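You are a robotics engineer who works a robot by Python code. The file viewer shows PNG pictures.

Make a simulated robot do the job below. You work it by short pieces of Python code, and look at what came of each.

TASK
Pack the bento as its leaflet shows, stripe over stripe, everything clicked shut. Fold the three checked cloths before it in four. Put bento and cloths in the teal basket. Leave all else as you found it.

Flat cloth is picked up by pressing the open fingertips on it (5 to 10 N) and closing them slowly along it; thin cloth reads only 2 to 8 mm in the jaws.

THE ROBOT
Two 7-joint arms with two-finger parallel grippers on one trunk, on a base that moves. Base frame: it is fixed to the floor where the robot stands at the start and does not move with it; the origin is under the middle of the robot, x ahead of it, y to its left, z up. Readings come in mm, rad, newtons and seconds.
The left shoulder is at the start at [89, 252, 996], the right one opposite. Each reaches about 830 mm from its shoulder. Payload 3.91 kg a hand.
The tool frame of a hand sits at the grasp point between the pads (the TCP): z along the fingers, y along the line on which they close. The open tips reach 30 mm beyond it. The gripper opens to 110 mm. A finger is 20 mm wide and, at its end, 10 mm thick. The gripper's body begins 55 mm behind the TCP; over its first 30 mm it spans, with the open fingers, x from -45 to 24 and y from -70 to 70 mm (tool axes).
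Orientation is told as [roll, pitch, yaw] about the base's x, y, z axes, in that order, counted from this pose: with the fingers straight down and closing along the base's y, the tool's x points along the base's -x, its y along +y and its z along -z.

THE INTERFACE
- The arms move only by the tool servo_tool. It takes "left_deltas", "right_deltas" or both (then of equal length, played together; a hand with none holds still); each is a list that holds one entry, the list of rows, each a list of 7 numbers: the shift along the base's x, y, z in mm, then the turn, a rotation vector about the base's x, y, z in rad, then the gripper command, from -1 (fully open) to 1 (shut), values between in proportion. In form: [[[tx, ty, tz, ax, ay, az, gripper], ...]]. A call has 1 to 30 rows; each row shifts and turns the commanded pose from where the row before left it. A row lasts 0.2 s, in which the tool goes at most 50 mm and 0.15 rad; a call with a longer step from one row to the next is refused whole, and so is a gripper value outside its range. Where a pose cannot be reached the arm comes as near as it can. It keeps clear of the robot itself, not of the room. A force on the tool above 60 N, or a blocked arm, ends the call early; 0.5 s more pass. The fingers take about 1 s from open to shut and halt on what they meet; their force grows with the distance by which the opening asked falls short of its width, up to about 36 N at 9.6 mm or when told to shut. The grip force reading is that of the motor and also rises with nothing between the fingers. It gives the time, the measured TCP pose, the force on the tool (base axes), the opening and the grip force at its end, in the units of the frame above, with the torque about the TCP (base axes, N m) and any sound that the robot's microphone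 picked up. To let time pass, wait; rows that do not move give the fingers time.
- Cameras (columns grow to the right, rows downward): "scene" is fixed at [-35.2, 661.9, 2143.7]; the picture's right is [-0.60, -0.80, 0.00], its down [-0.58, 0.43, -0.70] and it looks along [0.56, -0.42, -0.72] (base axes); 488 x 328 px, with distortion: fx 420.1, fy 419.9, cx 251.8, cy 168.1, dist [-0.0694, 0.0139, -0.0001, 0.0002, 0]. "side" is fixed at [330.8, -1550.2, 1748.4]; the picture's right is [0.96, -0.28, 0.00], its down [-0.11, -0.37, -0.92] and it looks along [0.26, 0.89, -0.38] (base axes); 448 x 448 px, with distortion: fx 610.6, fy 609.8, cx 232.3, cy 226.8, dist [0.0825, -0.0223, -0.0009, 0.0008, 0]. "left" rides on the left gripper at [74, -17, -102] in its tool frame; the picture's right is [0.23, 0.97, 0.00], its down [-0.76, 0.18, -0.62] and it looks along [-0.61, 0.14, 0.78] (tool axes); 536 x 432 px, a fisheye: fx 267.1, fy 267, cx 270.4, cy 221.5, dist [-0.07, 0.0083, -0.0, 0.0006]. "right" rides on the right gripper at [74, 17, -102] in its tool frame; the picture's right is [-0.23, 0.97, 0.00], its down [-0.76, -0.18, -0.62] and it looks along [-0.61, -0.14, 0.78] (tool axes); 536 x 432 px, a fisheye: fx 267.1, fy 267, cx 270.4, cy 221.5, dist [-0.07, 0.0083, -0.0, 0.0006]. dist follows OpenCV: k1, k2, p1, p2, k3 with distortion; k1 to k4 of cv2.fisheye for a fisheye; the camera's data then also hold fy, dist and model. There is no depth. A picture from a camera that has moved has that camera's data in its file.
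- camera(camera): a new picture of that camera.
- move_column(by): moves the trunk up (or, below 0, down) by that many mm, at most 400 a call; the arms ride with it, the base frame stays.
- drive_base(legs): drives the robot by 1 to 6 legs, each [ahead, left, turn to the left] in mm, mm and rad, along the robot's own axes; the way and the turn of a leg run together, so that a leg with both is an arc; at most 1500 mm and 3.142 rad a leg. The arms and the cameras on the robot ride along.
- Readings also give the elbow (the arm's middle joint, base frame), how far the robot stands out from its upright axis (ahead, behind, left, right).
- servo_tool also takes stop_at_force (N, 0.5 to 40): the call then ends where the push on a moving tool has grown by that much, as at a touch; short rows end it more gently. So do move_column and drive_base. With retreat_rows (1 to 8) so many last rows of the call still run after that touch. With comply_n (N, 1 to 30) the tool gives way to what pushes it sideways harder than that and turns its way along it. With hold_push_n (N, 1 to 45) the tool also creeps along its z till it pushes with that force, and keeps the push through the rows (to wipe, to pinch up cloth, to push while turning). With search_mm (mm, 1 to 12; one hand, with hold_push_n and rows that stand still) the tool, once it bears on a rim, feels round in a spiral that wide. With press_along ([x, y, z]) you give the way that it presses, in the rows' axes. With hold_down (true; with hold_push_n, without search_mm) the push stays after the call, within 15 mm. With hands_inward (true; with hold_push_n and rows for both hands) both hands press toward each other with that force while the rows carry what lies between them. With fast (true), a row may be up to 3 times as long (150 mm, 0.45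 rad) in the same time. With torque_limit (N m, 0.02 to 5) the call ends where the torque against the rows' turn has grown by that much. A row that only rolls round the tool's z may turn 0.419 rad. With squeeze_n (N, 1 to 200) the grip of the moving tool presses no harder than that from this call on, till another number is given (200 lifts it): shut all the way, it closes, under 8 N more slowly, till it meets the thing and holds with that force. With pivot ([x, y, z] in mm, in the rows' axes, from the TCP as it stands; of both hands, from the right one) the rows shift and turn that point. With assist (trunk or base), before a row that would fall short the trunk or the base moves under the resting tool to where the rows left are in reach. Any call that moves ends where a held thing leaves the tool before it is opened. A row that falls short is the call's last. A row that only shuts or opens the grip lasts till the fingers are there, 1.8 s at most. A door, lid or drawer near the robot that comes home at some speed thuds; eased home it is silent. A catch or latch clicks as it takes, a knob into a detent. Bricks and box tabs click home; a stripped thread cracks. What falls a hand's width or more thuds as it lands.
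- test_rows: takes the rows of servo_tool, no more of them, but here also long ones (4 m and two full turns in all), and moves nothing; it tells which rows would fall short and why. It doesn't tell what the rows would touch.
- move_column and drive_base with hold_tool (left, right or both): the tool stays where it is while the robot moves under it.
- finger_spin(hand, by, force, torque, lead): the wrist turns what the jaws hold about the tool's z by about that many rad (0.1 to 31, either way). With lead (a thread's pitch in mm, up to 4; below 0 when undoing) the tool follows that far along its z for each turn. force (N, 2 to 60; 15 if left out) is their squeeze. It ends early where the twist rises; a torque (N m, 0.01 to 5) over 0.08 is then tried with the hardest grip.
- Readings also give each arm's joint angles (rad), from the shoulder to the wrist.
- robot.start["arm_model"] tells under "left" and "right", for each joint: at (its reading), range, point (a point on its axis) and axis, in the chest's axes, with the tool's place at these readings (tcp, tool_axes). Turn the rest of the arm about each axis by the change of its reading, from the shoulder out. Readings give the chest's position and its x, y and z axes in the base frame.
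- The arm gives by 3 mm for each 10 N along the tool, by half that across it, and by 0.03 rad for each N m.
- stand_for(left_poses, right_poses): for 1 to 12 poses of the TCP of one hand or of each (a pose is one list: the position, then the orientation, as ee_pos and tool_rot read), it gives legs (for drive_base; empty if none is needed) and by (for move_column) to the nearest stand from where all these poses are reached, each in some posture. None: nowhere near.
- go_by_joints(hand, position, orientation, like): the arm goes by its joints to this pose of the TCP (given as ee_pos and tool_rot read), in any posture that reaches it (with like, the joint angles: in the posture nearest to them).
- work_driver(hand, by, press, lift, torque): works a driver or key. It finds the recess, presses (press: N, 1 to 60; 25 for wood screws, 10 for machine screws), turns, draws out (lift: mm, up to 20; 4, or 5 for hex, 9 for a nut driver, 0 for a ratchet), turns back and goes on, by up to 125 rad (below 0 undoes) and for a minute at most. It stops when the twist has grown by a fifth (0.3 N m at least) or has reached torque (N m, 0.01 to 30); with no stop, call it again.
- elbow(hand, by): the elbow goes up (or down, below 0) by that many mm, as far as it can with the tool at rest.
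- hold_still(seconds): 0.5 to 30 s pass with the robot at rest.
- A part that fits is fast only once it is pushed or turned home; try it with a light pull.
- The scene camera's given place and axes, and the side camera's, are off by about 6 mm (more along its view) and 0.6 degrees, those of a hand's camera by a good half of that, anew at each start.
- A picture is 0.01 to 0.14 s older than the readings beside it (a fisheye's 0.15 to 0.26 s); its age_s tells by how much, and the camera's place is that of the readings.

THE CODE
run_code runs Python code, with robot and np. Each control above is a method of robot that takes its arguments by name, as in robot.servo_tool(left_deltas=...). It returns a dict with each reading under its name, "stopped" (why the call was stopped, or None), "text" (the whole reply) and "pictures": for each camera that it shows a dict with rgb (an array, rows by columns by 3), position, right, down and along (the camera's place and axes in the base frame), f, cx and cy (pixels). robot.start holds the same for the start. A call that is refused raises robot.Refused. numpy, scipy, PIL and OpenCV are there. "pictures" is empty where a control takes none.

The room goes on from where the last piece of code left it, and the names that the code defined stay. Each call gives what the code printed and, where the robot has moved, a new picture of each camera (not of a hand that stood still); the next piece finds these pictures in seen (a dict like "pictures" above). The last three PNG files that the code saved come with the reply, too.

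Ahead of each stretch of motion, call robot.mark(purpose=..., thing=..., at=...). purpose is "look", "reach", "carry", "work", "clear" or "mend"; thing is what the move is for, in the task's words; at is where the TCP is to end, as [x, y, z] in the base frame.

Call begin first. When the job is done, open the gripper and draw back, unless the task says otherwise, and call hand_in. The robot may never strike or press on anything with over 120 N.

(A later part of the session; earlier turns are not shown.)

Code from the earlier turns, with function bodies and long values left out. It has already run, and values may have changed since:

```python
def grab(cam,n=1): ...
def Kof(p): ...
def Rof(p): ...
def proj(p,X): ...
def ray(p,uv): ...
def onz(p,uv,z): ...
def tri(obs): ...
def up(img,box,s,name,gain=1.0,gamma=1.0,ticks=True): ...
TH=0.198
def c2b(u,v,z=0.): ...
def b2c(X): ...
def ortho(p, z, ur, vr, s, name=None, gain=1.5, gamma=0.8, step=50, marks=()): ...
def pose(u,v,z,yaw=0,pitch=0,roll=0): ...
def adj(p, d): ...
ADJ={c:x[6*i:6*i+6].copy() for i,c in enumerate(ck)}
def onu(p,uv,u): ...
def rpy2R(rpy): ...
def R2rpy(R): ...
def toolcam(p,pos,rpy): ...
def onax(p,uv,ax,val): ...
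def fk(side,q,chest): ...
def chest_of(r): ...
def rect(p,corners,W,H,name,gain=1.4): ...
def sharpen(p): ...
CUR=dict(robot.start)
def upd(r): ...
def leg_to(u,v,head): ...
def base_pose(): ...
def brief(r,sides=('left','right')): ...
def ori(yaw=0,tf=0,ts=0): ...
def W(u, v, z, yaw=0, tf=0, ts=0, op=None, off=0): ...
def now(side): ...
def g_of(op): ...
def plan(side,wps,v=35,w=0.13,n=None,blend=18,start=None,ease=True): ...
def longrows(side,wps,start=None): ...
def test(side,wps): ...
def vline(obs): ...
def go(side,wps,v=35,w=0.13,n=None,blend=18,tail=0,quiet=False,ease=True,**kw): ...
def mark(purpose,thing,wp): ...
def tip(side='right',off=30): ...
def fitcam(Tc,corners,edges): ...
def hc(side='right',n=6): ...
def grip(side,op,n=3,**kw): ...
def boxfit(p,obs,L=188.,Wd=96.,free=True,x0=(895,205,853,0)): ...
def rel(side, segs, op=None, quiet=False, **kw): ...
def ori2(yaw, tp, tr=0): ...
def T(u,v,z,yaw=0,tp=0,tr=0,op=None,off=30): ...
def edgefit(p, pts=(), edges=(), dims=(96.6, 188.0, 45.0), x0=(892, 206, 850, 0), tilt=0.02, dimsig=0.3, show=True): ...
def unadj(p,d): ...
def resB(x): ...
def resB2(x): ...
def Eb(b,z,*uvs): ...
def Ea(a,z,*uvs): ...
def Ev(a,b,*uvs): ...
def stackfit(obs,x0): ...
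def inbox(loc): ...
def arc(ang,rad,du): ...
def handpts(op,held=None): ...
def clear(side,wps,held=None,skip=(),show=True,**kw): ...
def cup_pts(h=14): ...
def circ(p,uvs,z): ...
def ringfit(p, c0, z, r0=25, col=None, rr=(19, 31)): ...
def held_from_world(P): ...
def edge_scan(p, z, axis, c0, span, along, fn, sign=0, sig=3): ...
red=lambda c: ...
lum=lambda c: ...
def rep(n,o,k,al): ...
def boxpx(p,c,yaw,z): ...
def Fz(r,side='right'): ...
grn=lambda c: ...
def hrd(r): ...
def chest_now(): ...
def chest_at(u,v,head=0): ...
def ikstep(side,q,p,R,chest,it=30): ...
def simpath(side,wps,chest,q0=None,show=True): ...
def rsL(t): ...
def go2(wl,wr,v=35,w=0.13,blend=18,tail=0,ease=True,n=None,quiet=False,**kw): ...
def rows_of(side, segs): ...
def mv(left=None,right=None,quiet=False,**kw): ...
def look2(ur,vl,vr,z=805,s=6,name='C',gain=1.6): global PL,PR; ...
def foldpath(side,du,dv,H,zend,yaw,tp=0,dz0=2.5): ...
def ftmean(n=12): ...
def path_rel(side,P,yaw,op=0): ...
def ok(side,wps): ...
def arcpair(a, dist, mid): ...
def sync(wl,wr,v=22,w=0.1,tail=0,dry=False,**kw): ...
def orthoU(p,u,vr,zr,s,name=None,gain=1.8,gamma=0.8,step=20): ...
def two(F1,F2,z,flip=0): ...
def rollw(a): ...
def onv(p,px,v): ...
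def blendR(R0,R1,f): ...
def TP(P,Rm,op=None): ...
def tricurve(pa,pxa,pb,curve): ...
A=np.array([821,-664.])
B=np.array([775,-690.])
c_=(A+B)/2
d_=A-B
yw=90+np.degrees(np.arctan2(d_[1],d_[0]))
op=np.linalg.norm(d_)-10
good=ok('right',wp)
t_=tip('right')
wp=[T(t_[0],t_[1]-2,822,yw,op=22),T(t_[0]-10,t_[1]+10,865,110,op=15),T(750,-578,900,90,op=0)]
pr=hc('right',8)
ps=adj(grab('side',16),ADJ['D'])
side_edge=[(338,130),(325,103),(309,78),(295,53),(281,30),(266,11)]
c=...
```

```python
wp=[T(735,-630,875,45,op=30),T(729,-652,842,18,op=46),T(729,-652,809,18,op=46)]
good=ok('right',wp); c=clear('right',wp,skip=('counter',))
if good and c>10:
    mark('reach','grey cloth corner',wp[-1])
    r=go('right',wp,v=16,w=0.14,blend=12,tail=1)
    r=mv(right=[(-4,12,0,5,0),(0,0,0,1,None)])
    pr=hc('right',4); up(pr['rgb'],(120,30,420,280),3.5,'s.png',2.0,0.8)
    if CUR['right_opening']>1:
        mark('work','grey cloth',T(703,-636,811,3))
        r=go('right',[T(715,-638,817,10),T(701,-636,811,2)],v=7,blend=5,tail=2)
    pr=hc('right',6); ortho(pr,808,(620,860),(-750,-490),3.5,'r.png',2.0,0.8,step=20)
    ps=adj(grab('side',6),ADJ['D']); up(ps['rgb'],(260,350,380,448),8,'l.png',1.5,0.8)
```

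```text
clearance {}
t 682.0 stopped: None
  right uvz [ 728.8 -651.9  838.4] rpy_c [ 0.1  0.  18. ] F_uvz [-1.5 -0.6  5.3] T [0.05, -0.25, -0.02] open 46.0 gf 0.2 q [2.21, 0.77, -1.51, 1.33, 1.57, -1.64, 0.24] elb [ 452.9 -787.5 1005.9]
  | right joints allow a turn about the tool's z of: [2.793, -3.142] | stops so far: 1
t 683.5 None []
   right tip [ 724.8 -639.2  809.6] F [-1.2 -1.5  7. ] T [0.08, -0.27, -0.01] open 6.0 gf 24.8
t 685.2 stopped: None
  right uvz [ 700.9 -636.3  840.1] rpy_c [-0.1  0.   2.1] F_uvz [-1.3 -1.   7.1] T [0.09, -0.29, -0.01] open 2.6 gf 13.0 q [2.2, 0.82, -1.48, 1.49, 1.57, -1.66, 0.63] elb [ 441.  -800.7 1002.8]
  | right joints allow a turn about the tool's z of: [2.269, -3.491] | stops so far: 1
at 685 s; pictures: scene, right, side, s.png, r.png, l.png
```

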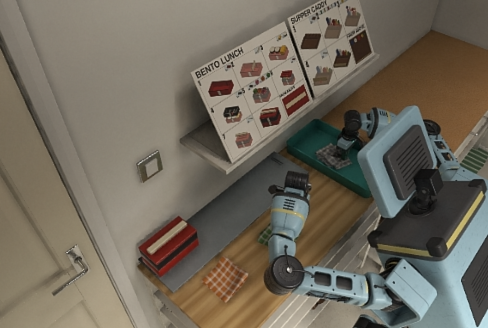

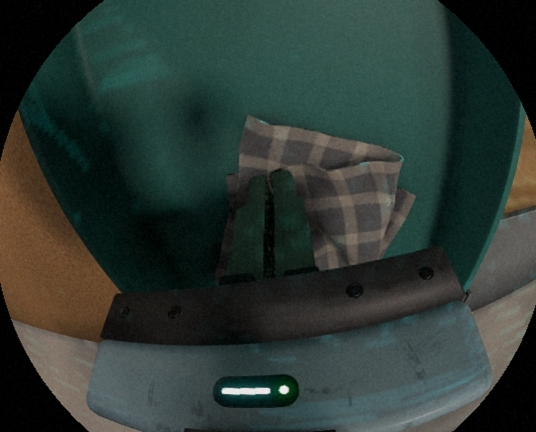

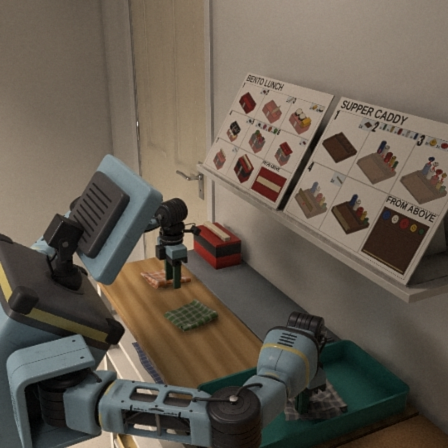

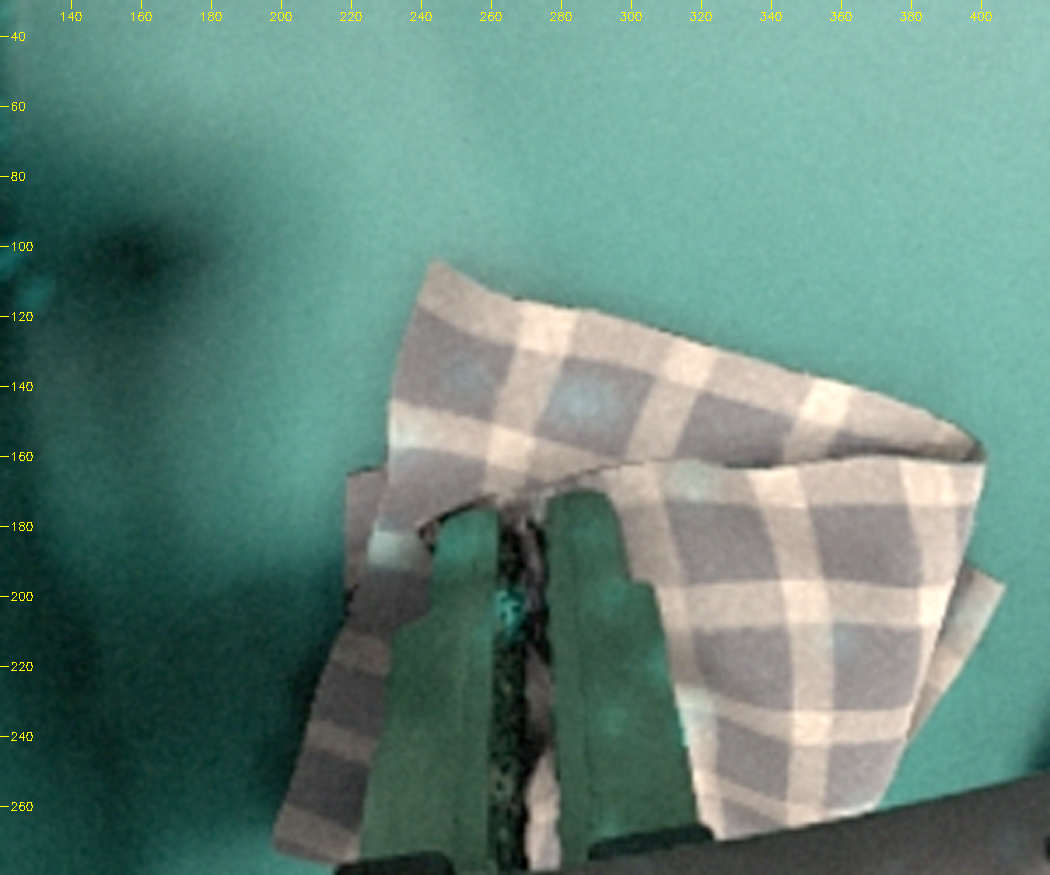

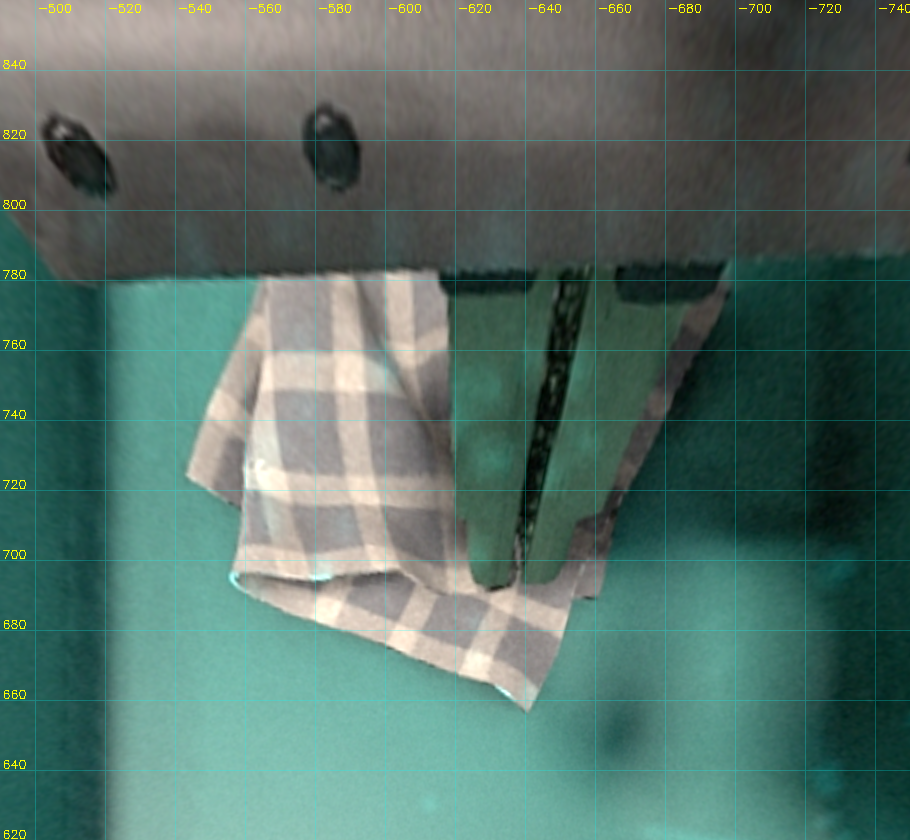

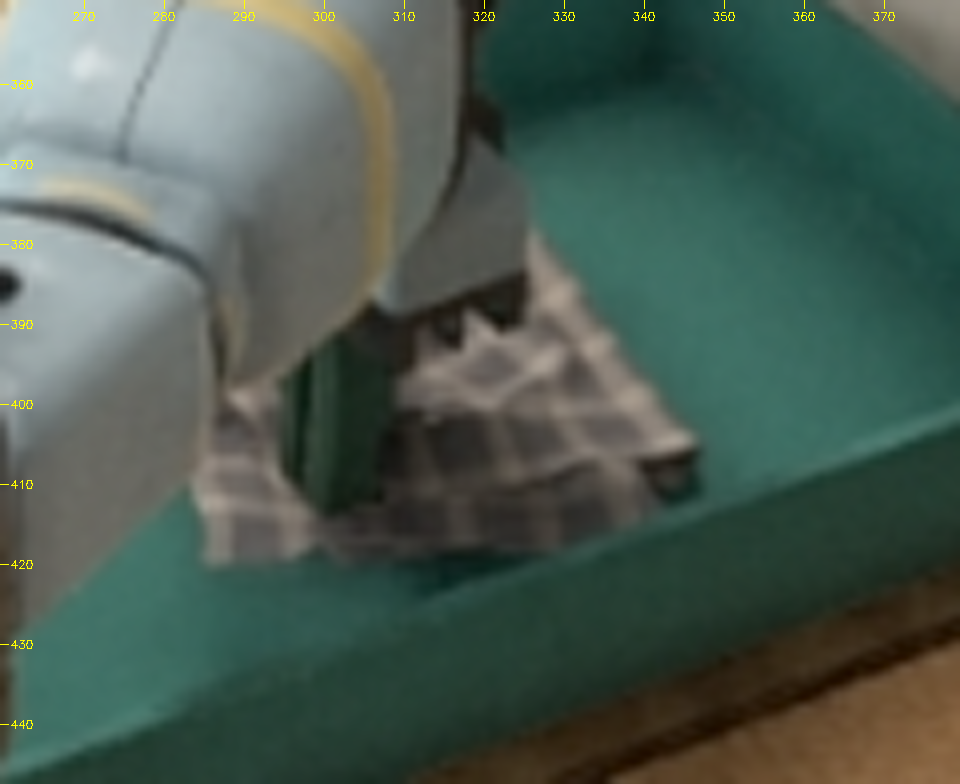

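```python
mark('work','grey cloth',T(672,-648,810,18))
r=go('right',[T(672,-648,810,18)],v=7,w=0.07,tail=1)
r=mv(right=[(2,-7,-1.5,4,40),(0,0,0,1,None)])
wp=[T(674,-655,835,18,op=44),T(690,-610,885,50,op=30),T(715,-570,905,85,op=30)]
mark('clear','grey cloth',wp[-1])
r=go('right',wp,v=18,w=0.14,blend=10,tail=3)
pr=hc('right',8); ps=adj(grab('side',6),ADJ['D'])
ortho(pr,808,(600,840),(-750,-490),3.5,'r.png',2.0,0.8,step=20)
up(ps['rgb'],(250,350,370,448),8,'s.png',1.5,0.8)
```

```text
t 686.7 stopped: None
  right uvz [ 672.1 -647.7  840.4] rpy_c [-0.1 -0.1 17.9] F_uvz [-1.4 -0.3  5.7] T [0.06, -0.27, -0.03] open 2.6 gf 13.2 q [2.18, 0.92, -1.48, 1.63, 1.57, -1.65, 0.39] elb [ 418.4 -822.6 1003.9]
  | right joints allow a turn about the tool's z of: [2.618, -3.316] | stops so far: 1
t 687.8 None []
   right tip [ 674.  -655.   807.8] F [-1.9 -0.5  4.9] T [0.05, -0.27, -0.03] open 39.8 gf 0.1
t 690.9 stopped: None
  right uvz [ 715.5 -569.2  935.1] rpy_c [ 0.1  0.2 84.9] F_uvz [-0.3 -0.1  1.2] T [0.01, -0.05, -0.02] open 30.9 gf 0.1 q [2.31, 0.62, -1.37, 1.36, 1.61, -1.85, -0.74] elb [ 478.7 -746.6 1039.9]
  | right joints allow a turn about the tool's z of: [3.665, -2.269] | stops so far: 1
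at 691 s; pictures: scene, right, side, r.png, s.png
```

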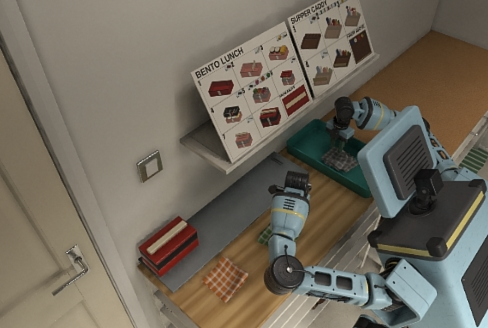

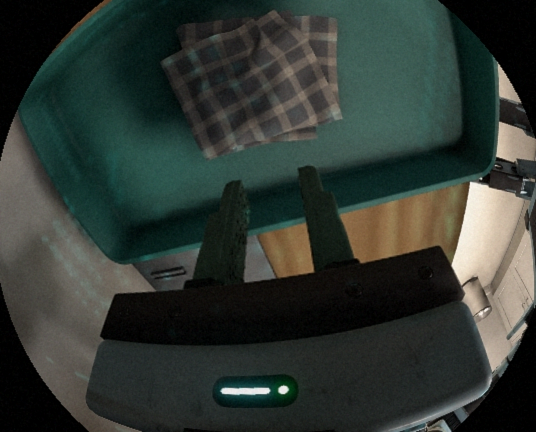

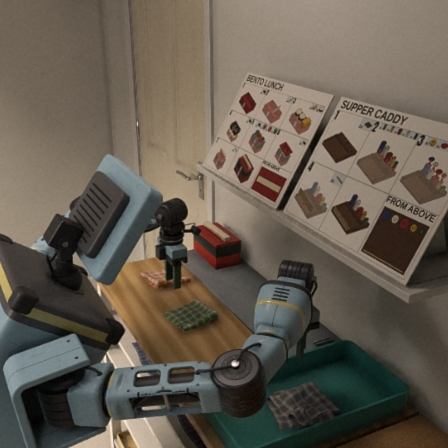

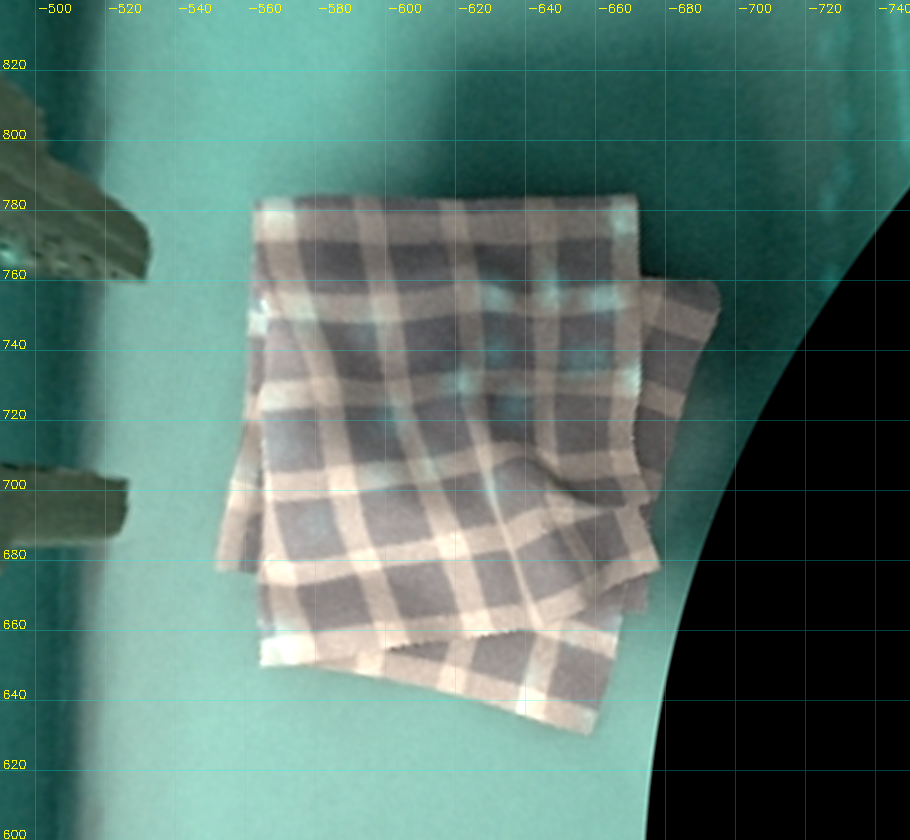

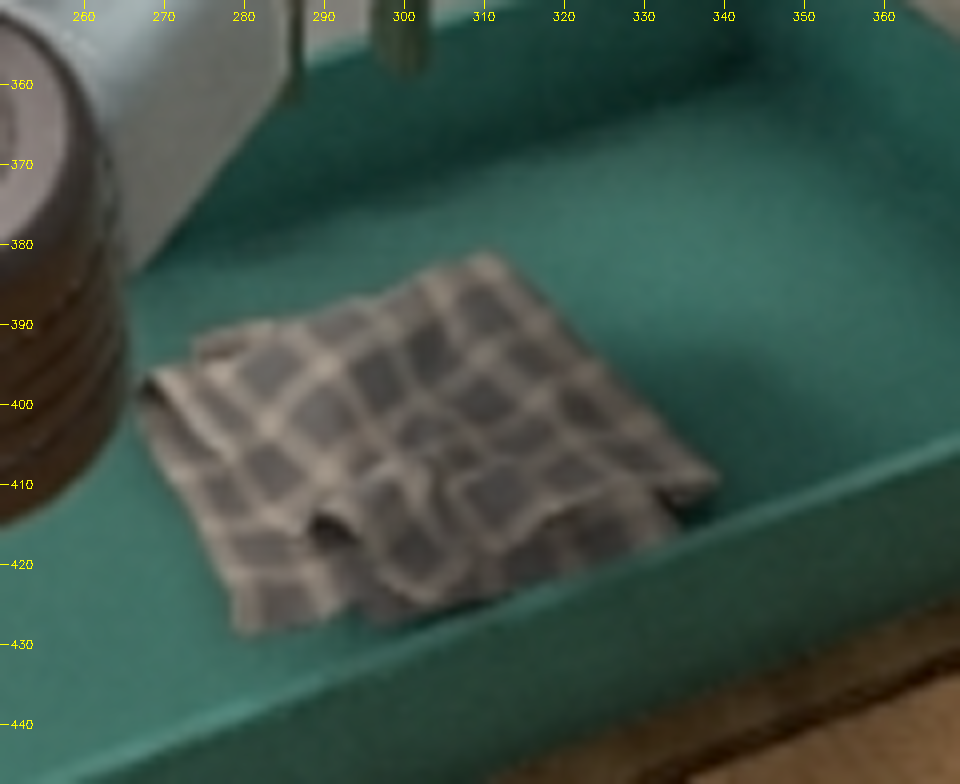

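```python
pl=hc('left',12); ps=adj(grab('side',12),ADJ['D']); pc=adj(grab('scene',12),ADJ['S'])
ortho(pl,808,(560,760),(-220,-10),4.5,'l.png',1.5,0.8,step=20)
up(ps['rgb'],(135,260,230,340),10,'s.png',1.3,0.9)
up(pc['rgb'],(195,215,295,310),10,'r.png',1.3,0.9)
print(base_pose())
```

```text
[172.0, -294.7, 0.195]
at 691 s; pictures: l.png, s.png, r.png
```

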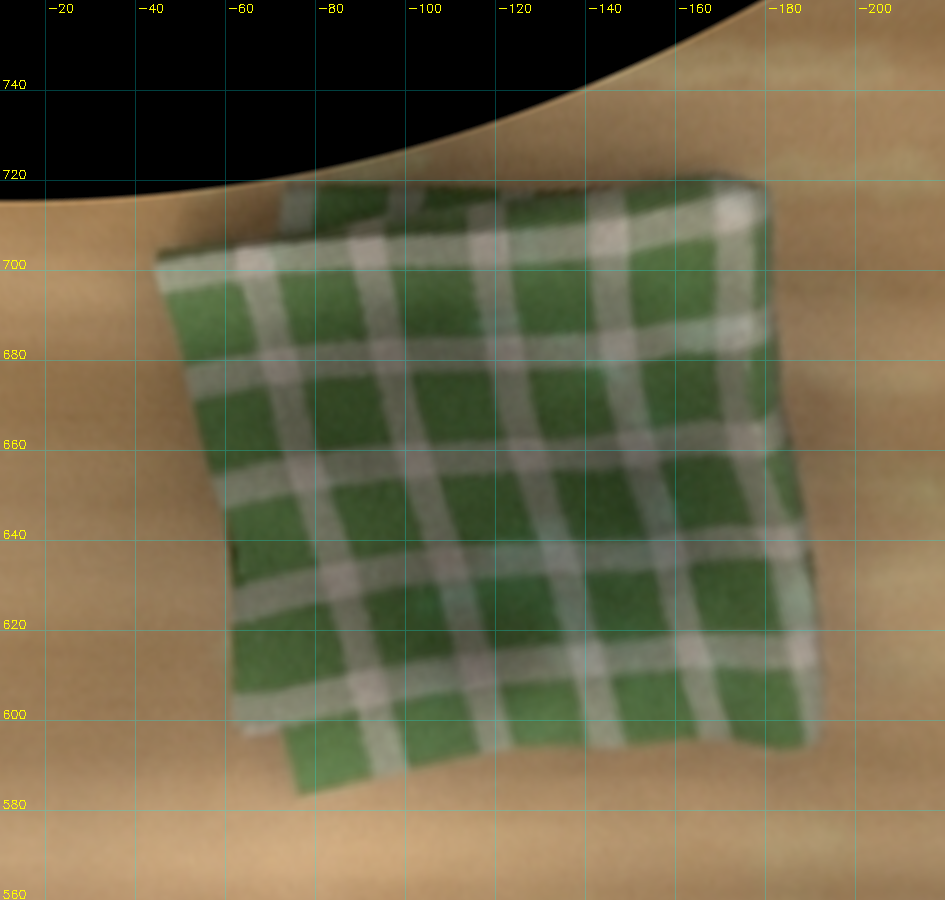

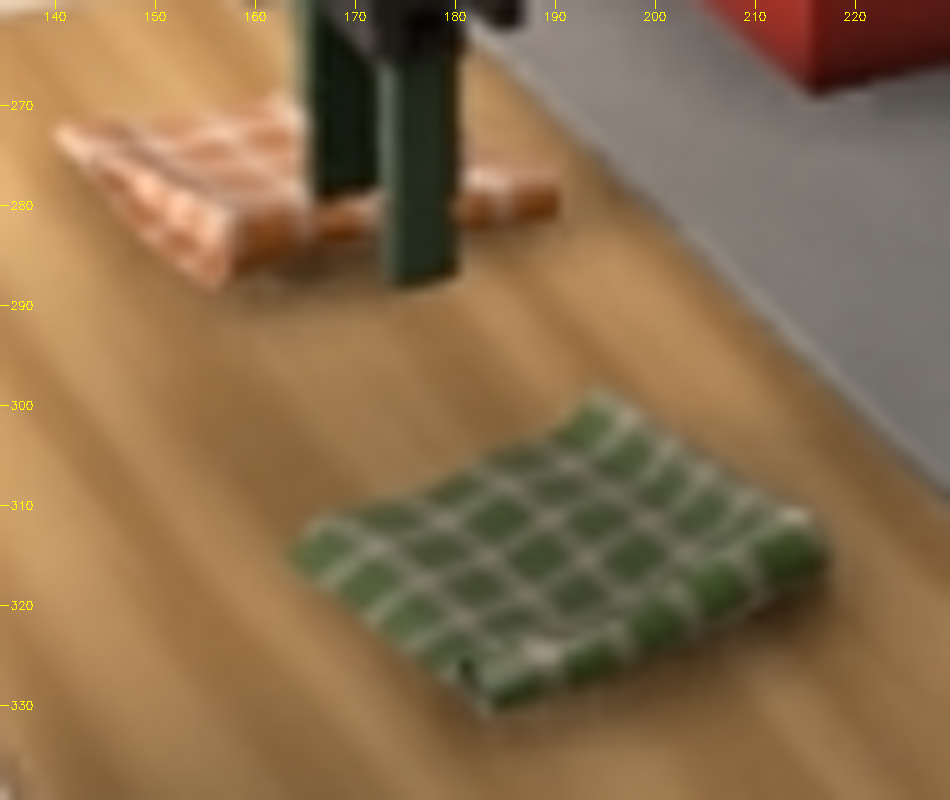

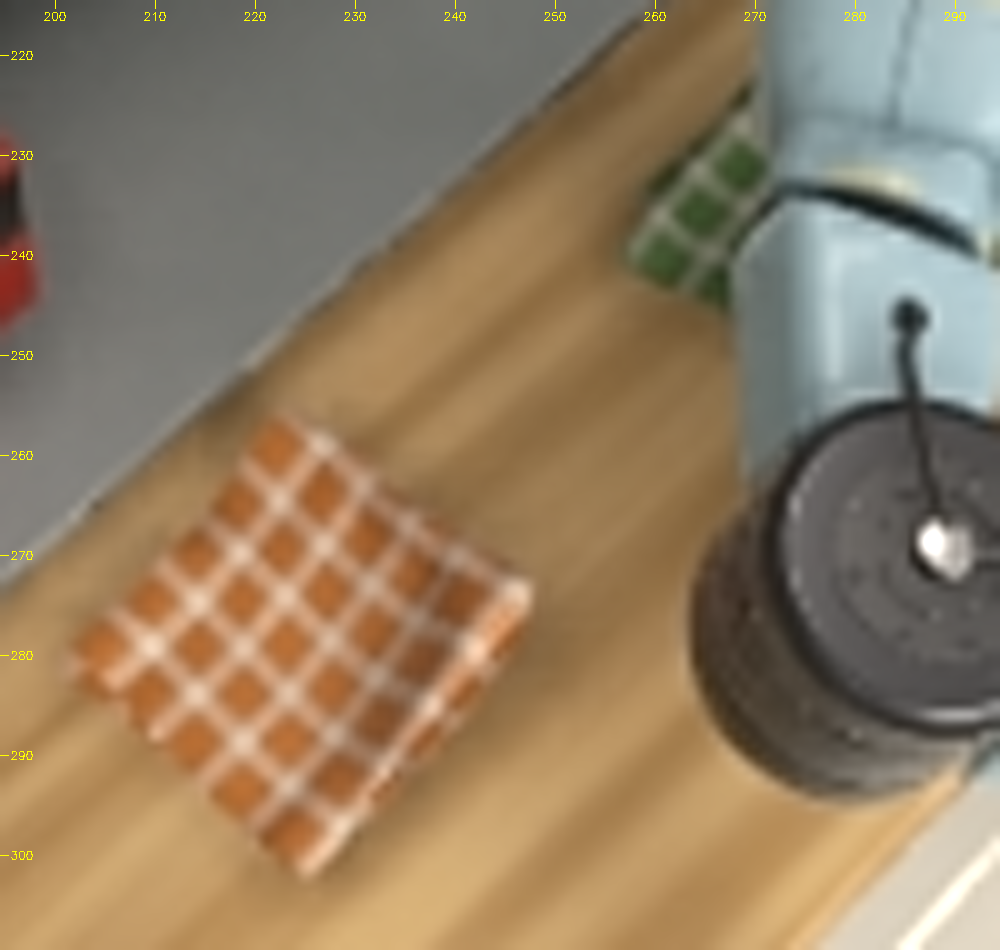

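```python
for vb in (0,60):
    print('=== stand',vb)
    ch=chest_at(200,vb); dv=vb-b2c(np.array([*base_pose()[:2],0]))[1]; du=200-b2c(np.array([*base_pose()[:2],0]))[0]
    q=simpath('right',[T(715+du,-570+dv,905,85),T(700,-135,880,95),T(700,-135,800,95),T(680,-150,970,95),T(520,-580,960,90,0,25),T(640,-580,818,90,0,15)],ch)
    q=simpath('right',[T(640,-500,930,60),T(635,-100,900,-30),T(635,135,880,-90),T(635,135,800,-90),T(640,100,970,-90),T(560,-300,970,0),T(520,-650,960,90,0,25),T(640,-650,830,90,0,15)],ch,q0=q)
    simpath('left',[T(600+du,-120+dv,930,180),T(790,250,830,180),T(880,211,930,-90),T(880,211,830,-90)],ch)
print([ (j['range']) for j in robot.start['arm_model']['right']['joints']] if 'joints' in robot.start['arm_model']['right'] else robot.start['arm_model']['right'].keys())
```

```text
=== stand 0
r [ 804. -247.  905.] [ 2.3  0.6 -1.4  1.4  1.6 -1.9 -0.7] err 0.0 elb [ 568. -426. 1039.]
r [ 700. -135.  880.] [ 2.3  0.6 -1.4  1.8  1.7 -1.8 -0.4] err 0.0 elb [ 577. -410. 1035.]
r [ 700. -135.  800.] [ 2.2  0.6 -1.5  1.9  1.6 -1.6 -0.4] err 0.0 elb [ 576. -417.  999.]
r [ 680. -150.  970.] [ 2.5  0.6 -1.4  1.8  1.9 -1.9 -0.4] err 0.0 elb [ 562. -416. 1089.]
r [ 520. -580.  960.] [ 3.   1.4 -1.9  1.6  1.7 -2.  -1.4] err 85.1 elb [ 339. -579. 1040.]
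r [ 640. -580.  818.] [ 2.6  1.3 -2.   1.4  1.7 -1.8 -1.5] err 68.2 elb [ 389. -568. 1034.]
r [ 640. -500.  930.] [ 2.8  1.4 -1.8  1.7  1.7 -1.9 -0.7] err 0.0 elb [ 360. -575. 1044.]
r [ 635. -100.  900.] [ 2.6  0.5 -1.7  2.   2.  -1.5  1.9] err 0.0 elb [ 556. -398. 1129.]
r [635. 135. 880.] [ 2.7 -0.2 -1.8  1.4  2.1 -1.4  3. ] err 0.0 elb [ 574. -165. 1143.]
r [635. 135. 800.] [ 2.6 -0.2 -2.   1.4  2.1 -1.2  3. ] err 0.0 elb [ 576. -148. 1127.]
r [640. 100. 970.] [ 2.9 -0.1 -1.8  1.4  2.3 -1.5  2.9] err 0.0 elb [ 548. -195. 1197.]
r [ 560. -300.  970.] [ 2.7  1.2 -1.4  2.2  2.1 -1.9  1.1] err 0.0 elb [ 420. -549. 1073.]
r [ 520. -650.  960.] [ 3.   1.4 -1.9  1.3  1.5 -2.  -1.8] err 85.6 elb [ 346. -578. 1046.]
r [ 640. -650.  830.] [ 2.6  1.3 -2.1  1.1  1.7 -1.8 -1.8] err 63.2 elb [ 401. -563. 1041.]
l [689. 203. 930.] [ 2.5  0.8 -1.6  1.9 -1.3  1.7  1.1] err 0.0 elb [ 531.  461. 1088.]
l [790. 250. 830.] [ 2.4  0.7 -1.7  1.5 -1.4  1.6  0.8] err 0.0 elb [ 553.  448. 1040.]
l [880. 211. 930.] [ 2.5  0.3 -1.7  0.8 -1.4  1.7  2. ] err 0.0 elb [ 599.  324. 1091.]
l [880. 211. 830.] [ 2.4  0.4 -1.7  0.9 -1.4  1.6  2.1] err 0.0 elb [ 603.  347. 1044.]
=== stand 60
r [ 804. -187.  905.] [ 2.3  0.6 -1.4  1.4  1.6 -1.9 -0.7] err 0.0 elb [ 568. -366. 1039.]
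r [ 700. -135.  880.] [ 2.3  0.7 -1.4  1.9  1.7 -1.8 -0.5] err 0.0 elb [ 549. -395. 1029.]
r [ 700. -135.  800.] [ 2.2  0.8 -1.5  1.9  1.6 -1.6 -0.5] err 0.0 elb [ 546. -401.  995.]
r [ 680. -150.  970.] [ 2.5  0.8 -1.4  1.8  1.9 -1.9 -0.5] err 0.0 elb [ 535. -399. 1079.]
r [ 520. -580.  960.] [ 3.   1.4 -1.9  1.3  1.5 -2.  -1.7] err 82.9 elb [ 344. -518. 1044.]
r [ 640. -580.  818.] [ 2.6  1.3 -2.   1.2  1.7 -1.8 -1.7] err 65.7 elb [ 398. -505. 1035.]
r [ 640. -500.  930.] [ 2.8  1.4 -1.8  1.6  1.7 -1.9 -0.9] err 0.0 elb [ 353. -517. 1039.]
r [ 635. -100.  900.] [ 2.6  0.7 -1.7  2.1  1.9 -1.6  1.8] err 0.0 elb [ 529. -390. 1113.]
r [635. 135. 880.] [ 2.7  0.  -1.8  1.6  2.1 -1.4  3. ] err 0.0 elb [ 580. -164. 1153.]
r [635. 135. 800.] [ 2.7 -0.1 -2.   1.6  2.1 -1.1  3. ] err 0.0 elb [ 577. -138. 1152.]
r [640. 100. 970.] [ 2.9  0.1 -1.8  1.6  2.3 -1.4  2.9] err 0.0 elb [ 542. -192. 1213.]
r [ 560. -300.  970.] [ 2.7  1.3 -1.5  2.2  2.  -2.   0.9] err 0.0 elb [ 377. -509. 1056.]
r [ 520. -650.  960.] [ 3.   1.4 -2.   1.   1.3 -2.  -2.1] err 79.9 elb [ 362. -512. 1057.]
r [ 640. -650.  830.] [ 2.6  1.2 -2.1  0.8  1.7 -1.8 -2. ] err 43.5 elb [ 434. -488. 1042.]
l [689. 263. 930.] [ 2.5  0.8 -1.6  1.9 -1.3  1.7  1.1] err 0.0 elb [ 531.  521. 1088.]
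l [790. 250. 830.] [ 2.4  0.6 -1.7  1.5 -1.4  1.6  0.9] err 0.0 elb [ 576.  472. 1043.]
l [880. 211. 930.] [ 2.5  0.2 -1.7  0.7 -1.3  1.7  2.1] err 0.0 elb [ 606.  340. 1092.]
l [880. 211. 830.] [ 2.4  0.2 -1.7  0.9 -1.4  1.6  2.2] err 0.0 elb [ 612.  365. 1045.]
dict_keys(['at', 'range', 'point', 'axis', 'slides', 'tcp', 'tool_axes'])
at 691 s; pictures: none, as the robot has not moved
```

```python
bu,bv,_=b2c(np.array([*base_pose()[:2],0])); du,dv=200-bu,40-bv; print(du,dv)
wp=[T(690-du,-105-dv,900,93,0,2.5,op=56)]
good=ok('right',wp); c=clear('right',wp,skip=('counter',))
if good and c>10:
    mark('reach','green cloth',T(700,-122,801,93))
    r=go('right',wp,v=30)
    leg=leg_to(200,40,0); print(leg)
    r=upd(robot.drive_base(legs=[leg])); print(r['stopped'],b2c(np.array([*base_pose()[:2],0])),base_pose()[2]-TH,tip('left'),tip('right'))
    pr=hc('right',8); pl=hc('left',8)
    ortho(pr,804,(560,800),(-230,0),4,'r.png',1.5,0.8,step=20)
    ortho(pl,808,(560,800),(50,290),4,'l.png',1.5,0.8,step=20)
```

```text
89.33062738362594 362.7760523407803
clearance {}
t 692.7 stopped: None
  right uvz [ 600.8 -467.5  930.4] rpy_c [ 2.4  0.  93.2] F_uvz [ 0.1 -0.1  1. ] T [0.01, 0.01, -0.01] open 54.9 gf 0.0 q [2.31, 0.6, -1.38, 1.8, 1.77, -1.81, -0.38] elb [ 482.2 -738.4 1045.8]
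  | right joints allow a turn about the tool's z of: [3.491, -2.618] | stops so far: 1
[88.78639630713357, 362.90977619977576, 0.0030000000000000027]
None [199.9  34.9   0. ] -0.010000000000000009 [690.5 239.  929.9] [ 690.8 -108.9  900.6]
at 696 s; pictures: scene, right, left, side, r.png, l.png
```

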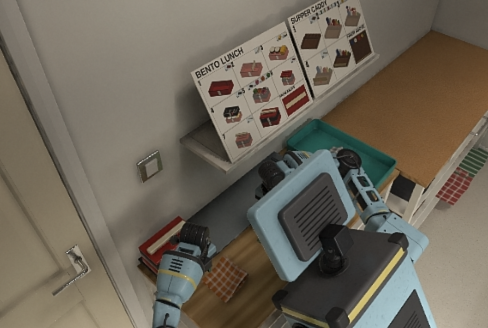

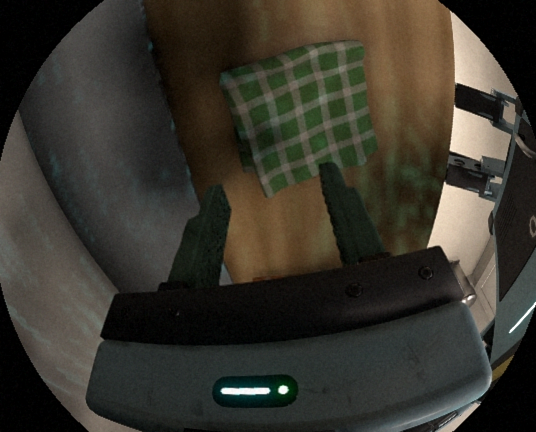

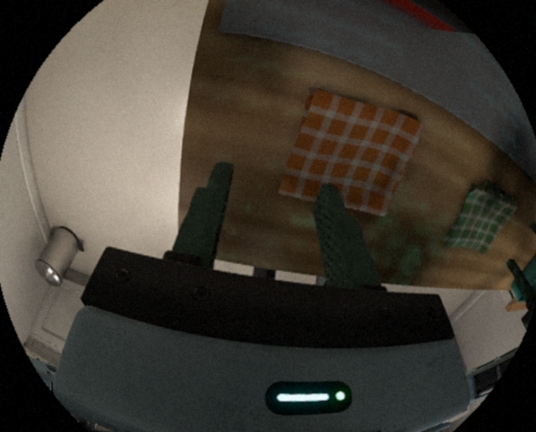

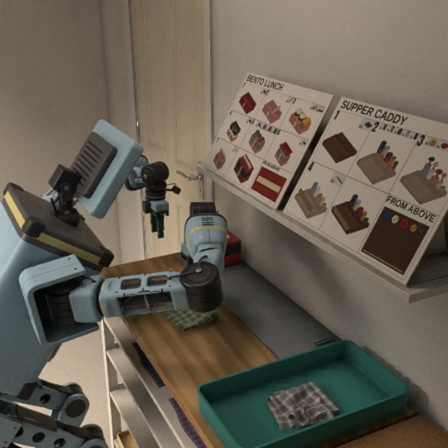

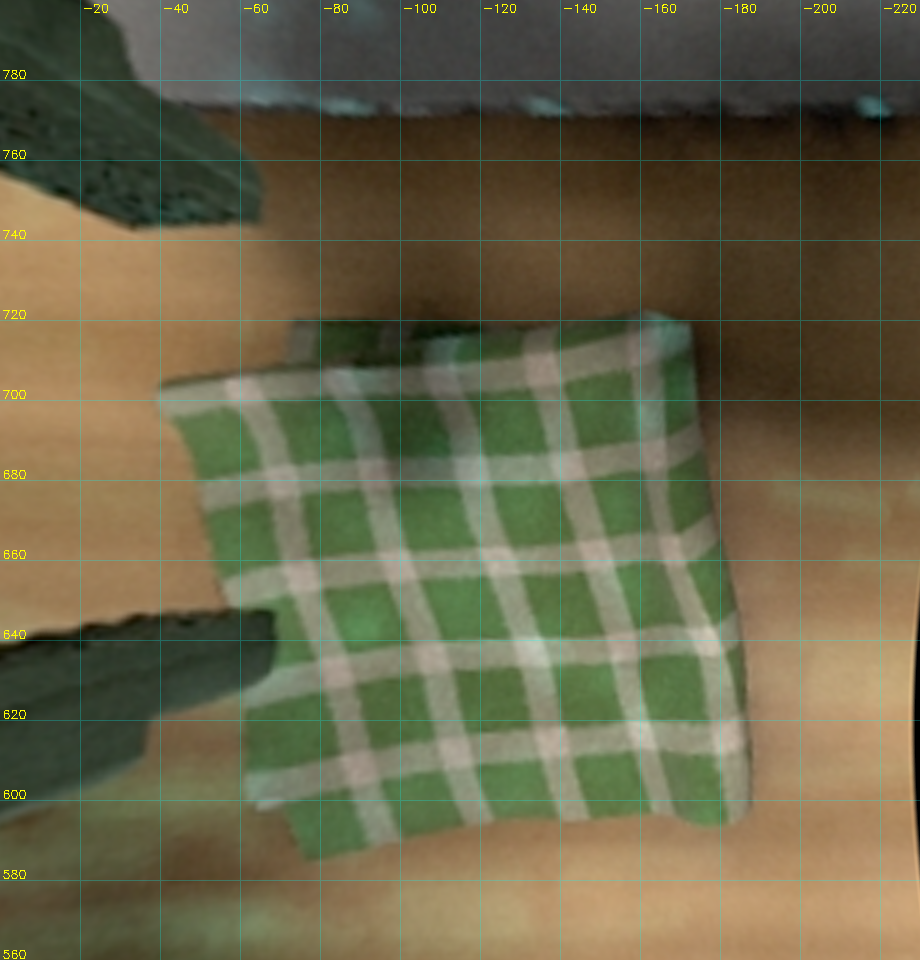

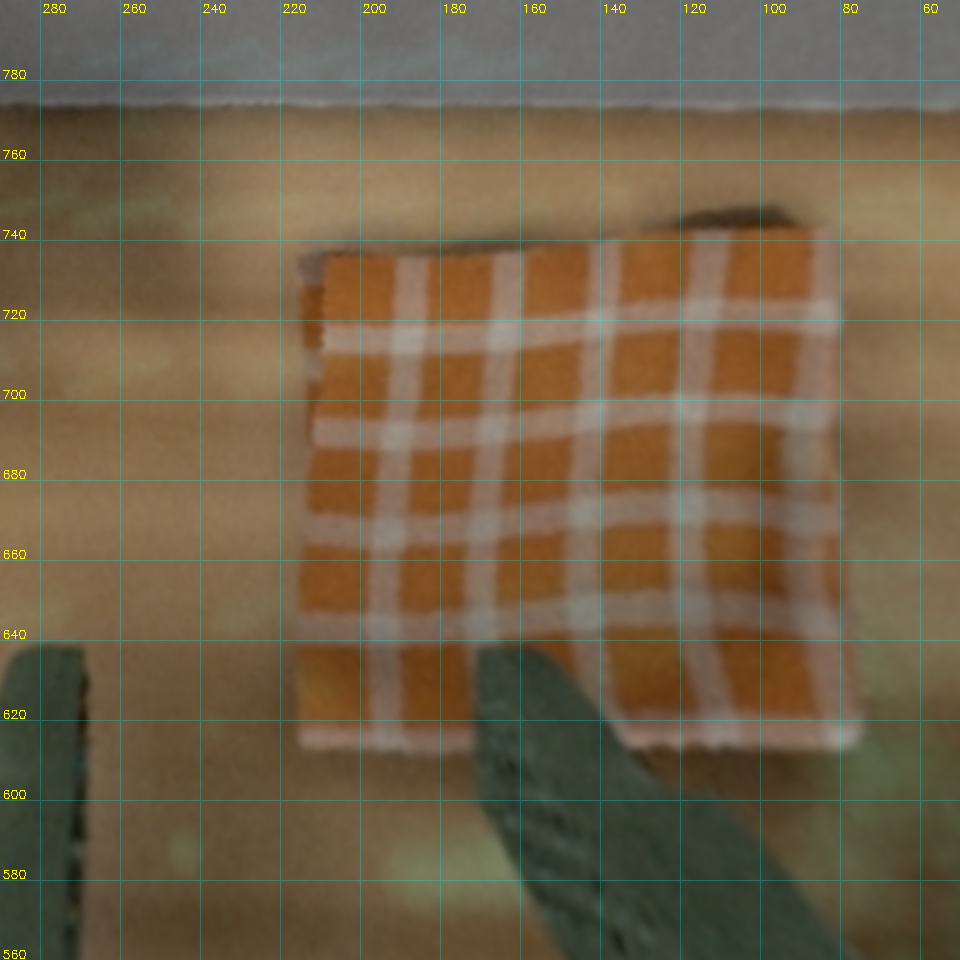

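```python
wp=[T(699,-119,840,93,0,2.5,op=56),T(699,-120,811,93,0,2.5,op=56)]
good=ok('right',wp)
if good:
    mark('reach','green cloth',T(699,-120,801,93))
    r=go('right',wp,v=18,blend=10)
    r=mv(right=[(0,0,-13,4,None)],stop_at_force=4)
    pr=hc('right',4); up(pr['rgb'],(140,60,440,290),3.4,'s.png',2.0,0.8)
    r=mv(right=[(0,0,0,1,None),(-27,-1.4,0,10,0),(0,0,0,2,None)],hold_push_n=7)
    mark('carry','green cloth',T(630,-590,816,90))
    r=mv(right=[(-3,0,10,2,None),(-6,0,20,2,None),(0,0,0,2,None)])
    pr=hc('right',6); up(pr['rgb'],(140,60,440,290),3.4,'r.png',2.0,0.8)
    ps=adj(grab('side',6),ADJ['D']); up(ps['rgb'],(150,280,240,345),10,'l.png',1.5,0.8)
```

```text
t 698.0 stopped: None
  right uvz [ 701.  -120.   840.8] rpy_c [ 2.5 -0.1 93.3] F_uvz [-0.2 -0.1  1.1] T [0.02, -0.02, -0.02] open 54.9 gf 0.0 q [2.22, 0.65, -1.51, 1.84, 1.65, -1.66, -0.43] elb [ 568.7 -393.6 1007. ]
  | right joints allow a turn about the tool's z of: [3.491, -2.443] | stops so far: 1
t 699.1 None []
   right tip [ 699.7 -119.8  800.1] F [ 0.4 -0.1  3.8] T [-0.0, 0.08, 0.01] open 54.9 gf 0.1
t 701.9 None []
   right tip [ 673.8 -121.2  801.3] F [ 2.5 -0.1  6.2] T [-0.04, -0.04, 0.01] open 7.5 gf 8.1
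t 703.2 None []
   right tip [ 663.8 -121.9  828. ] F [-0.2  0.1 -0.3] T [-0.03, -0.03, -0.01] open 3.6 gf 36.1
at 703 s; pictures: scene, right, side, s.png, r.png, l.png
```

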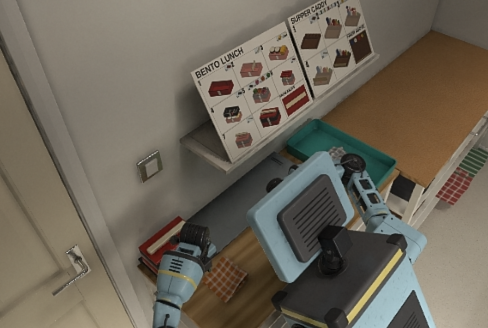

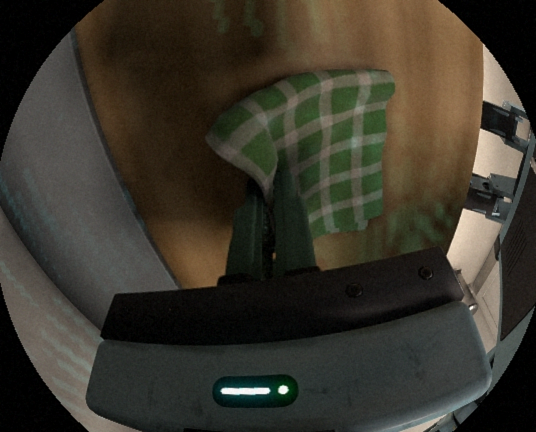

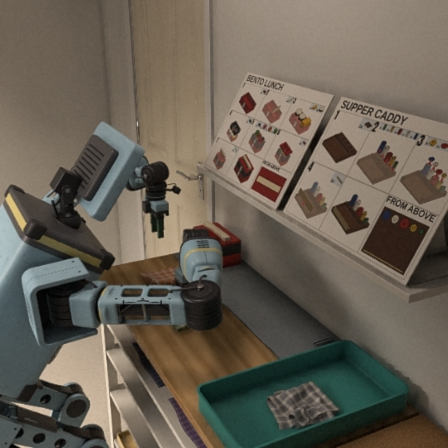

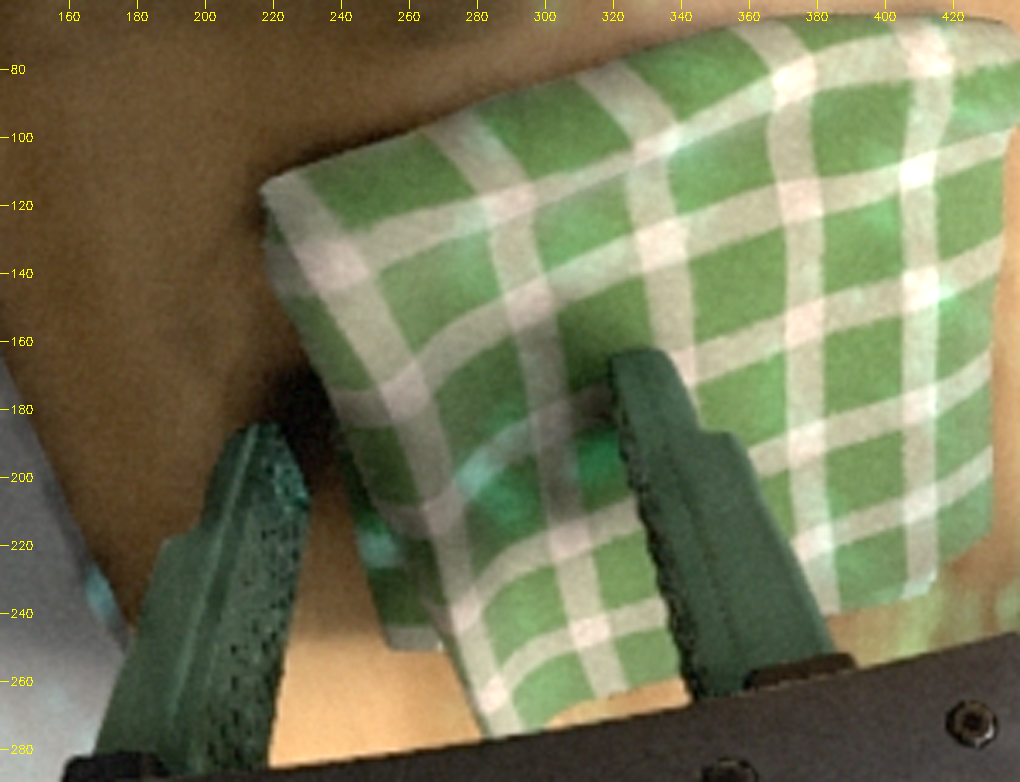

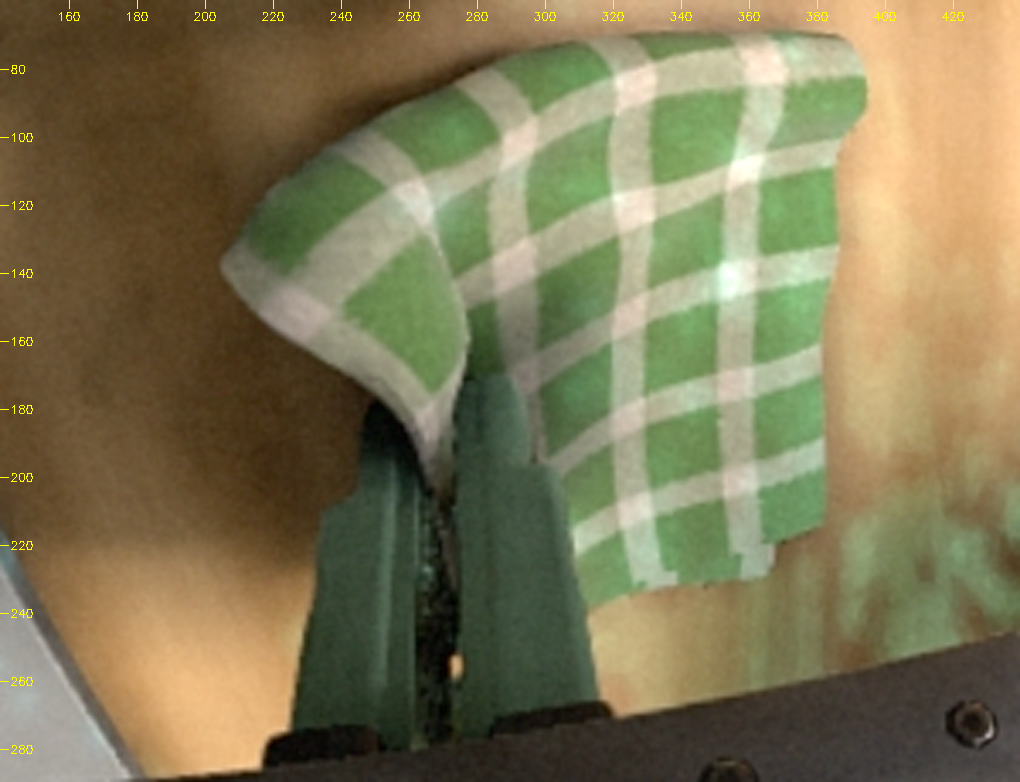

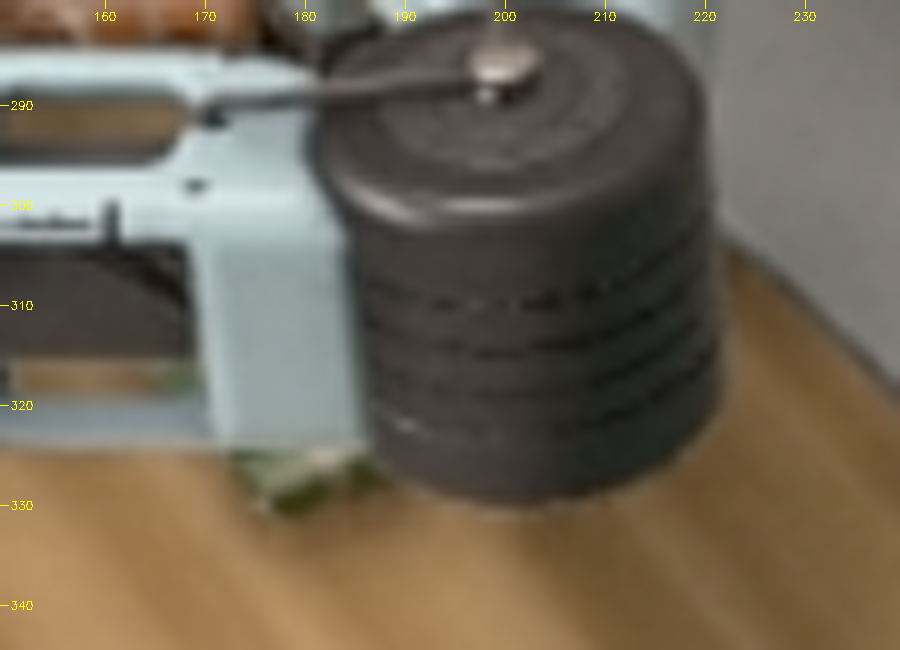

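```python
pl=hc('left',10); up(pl['rgb'],(420,150,536,280),8,'l.png',2.2,0.8)
wp=[T(640,-125,880,92),T(600,-170,945,90),T(560,-330,972,90),T(525,-500,972,90),T(512,-578,960,90),T(510,-580,915,90),T(545,-580,897,90),T(582,-580,868,90),T(602,-580,838,90),T(612,-580,815,90)]
print(test('right',wp)); clear('right',wp,skip=('counter','greenC'))
print(robot.start['arm_model']['right']['range'])
```

```text
right hand would fall short: row 4, 5, 6, 7 (row 4: joint 1, 6 at its end (1 is at the shoulder); short by 137.0 mm and 0.0 rad; another posture of the arm reaches the last pose; with assist the robot looks for a place from which the rows are in reach)
clearance {}
[[-1.15192, 2.96706], [-0.40143, 2.56563], [-2.56563, 2.56563], [0.03491, 2.51327], [-2.86234, 2.86234], [-2.00713, 2.00713], [-3.00197, 3.00197]]
at 703 s; pictures: scene, side, l.png
```

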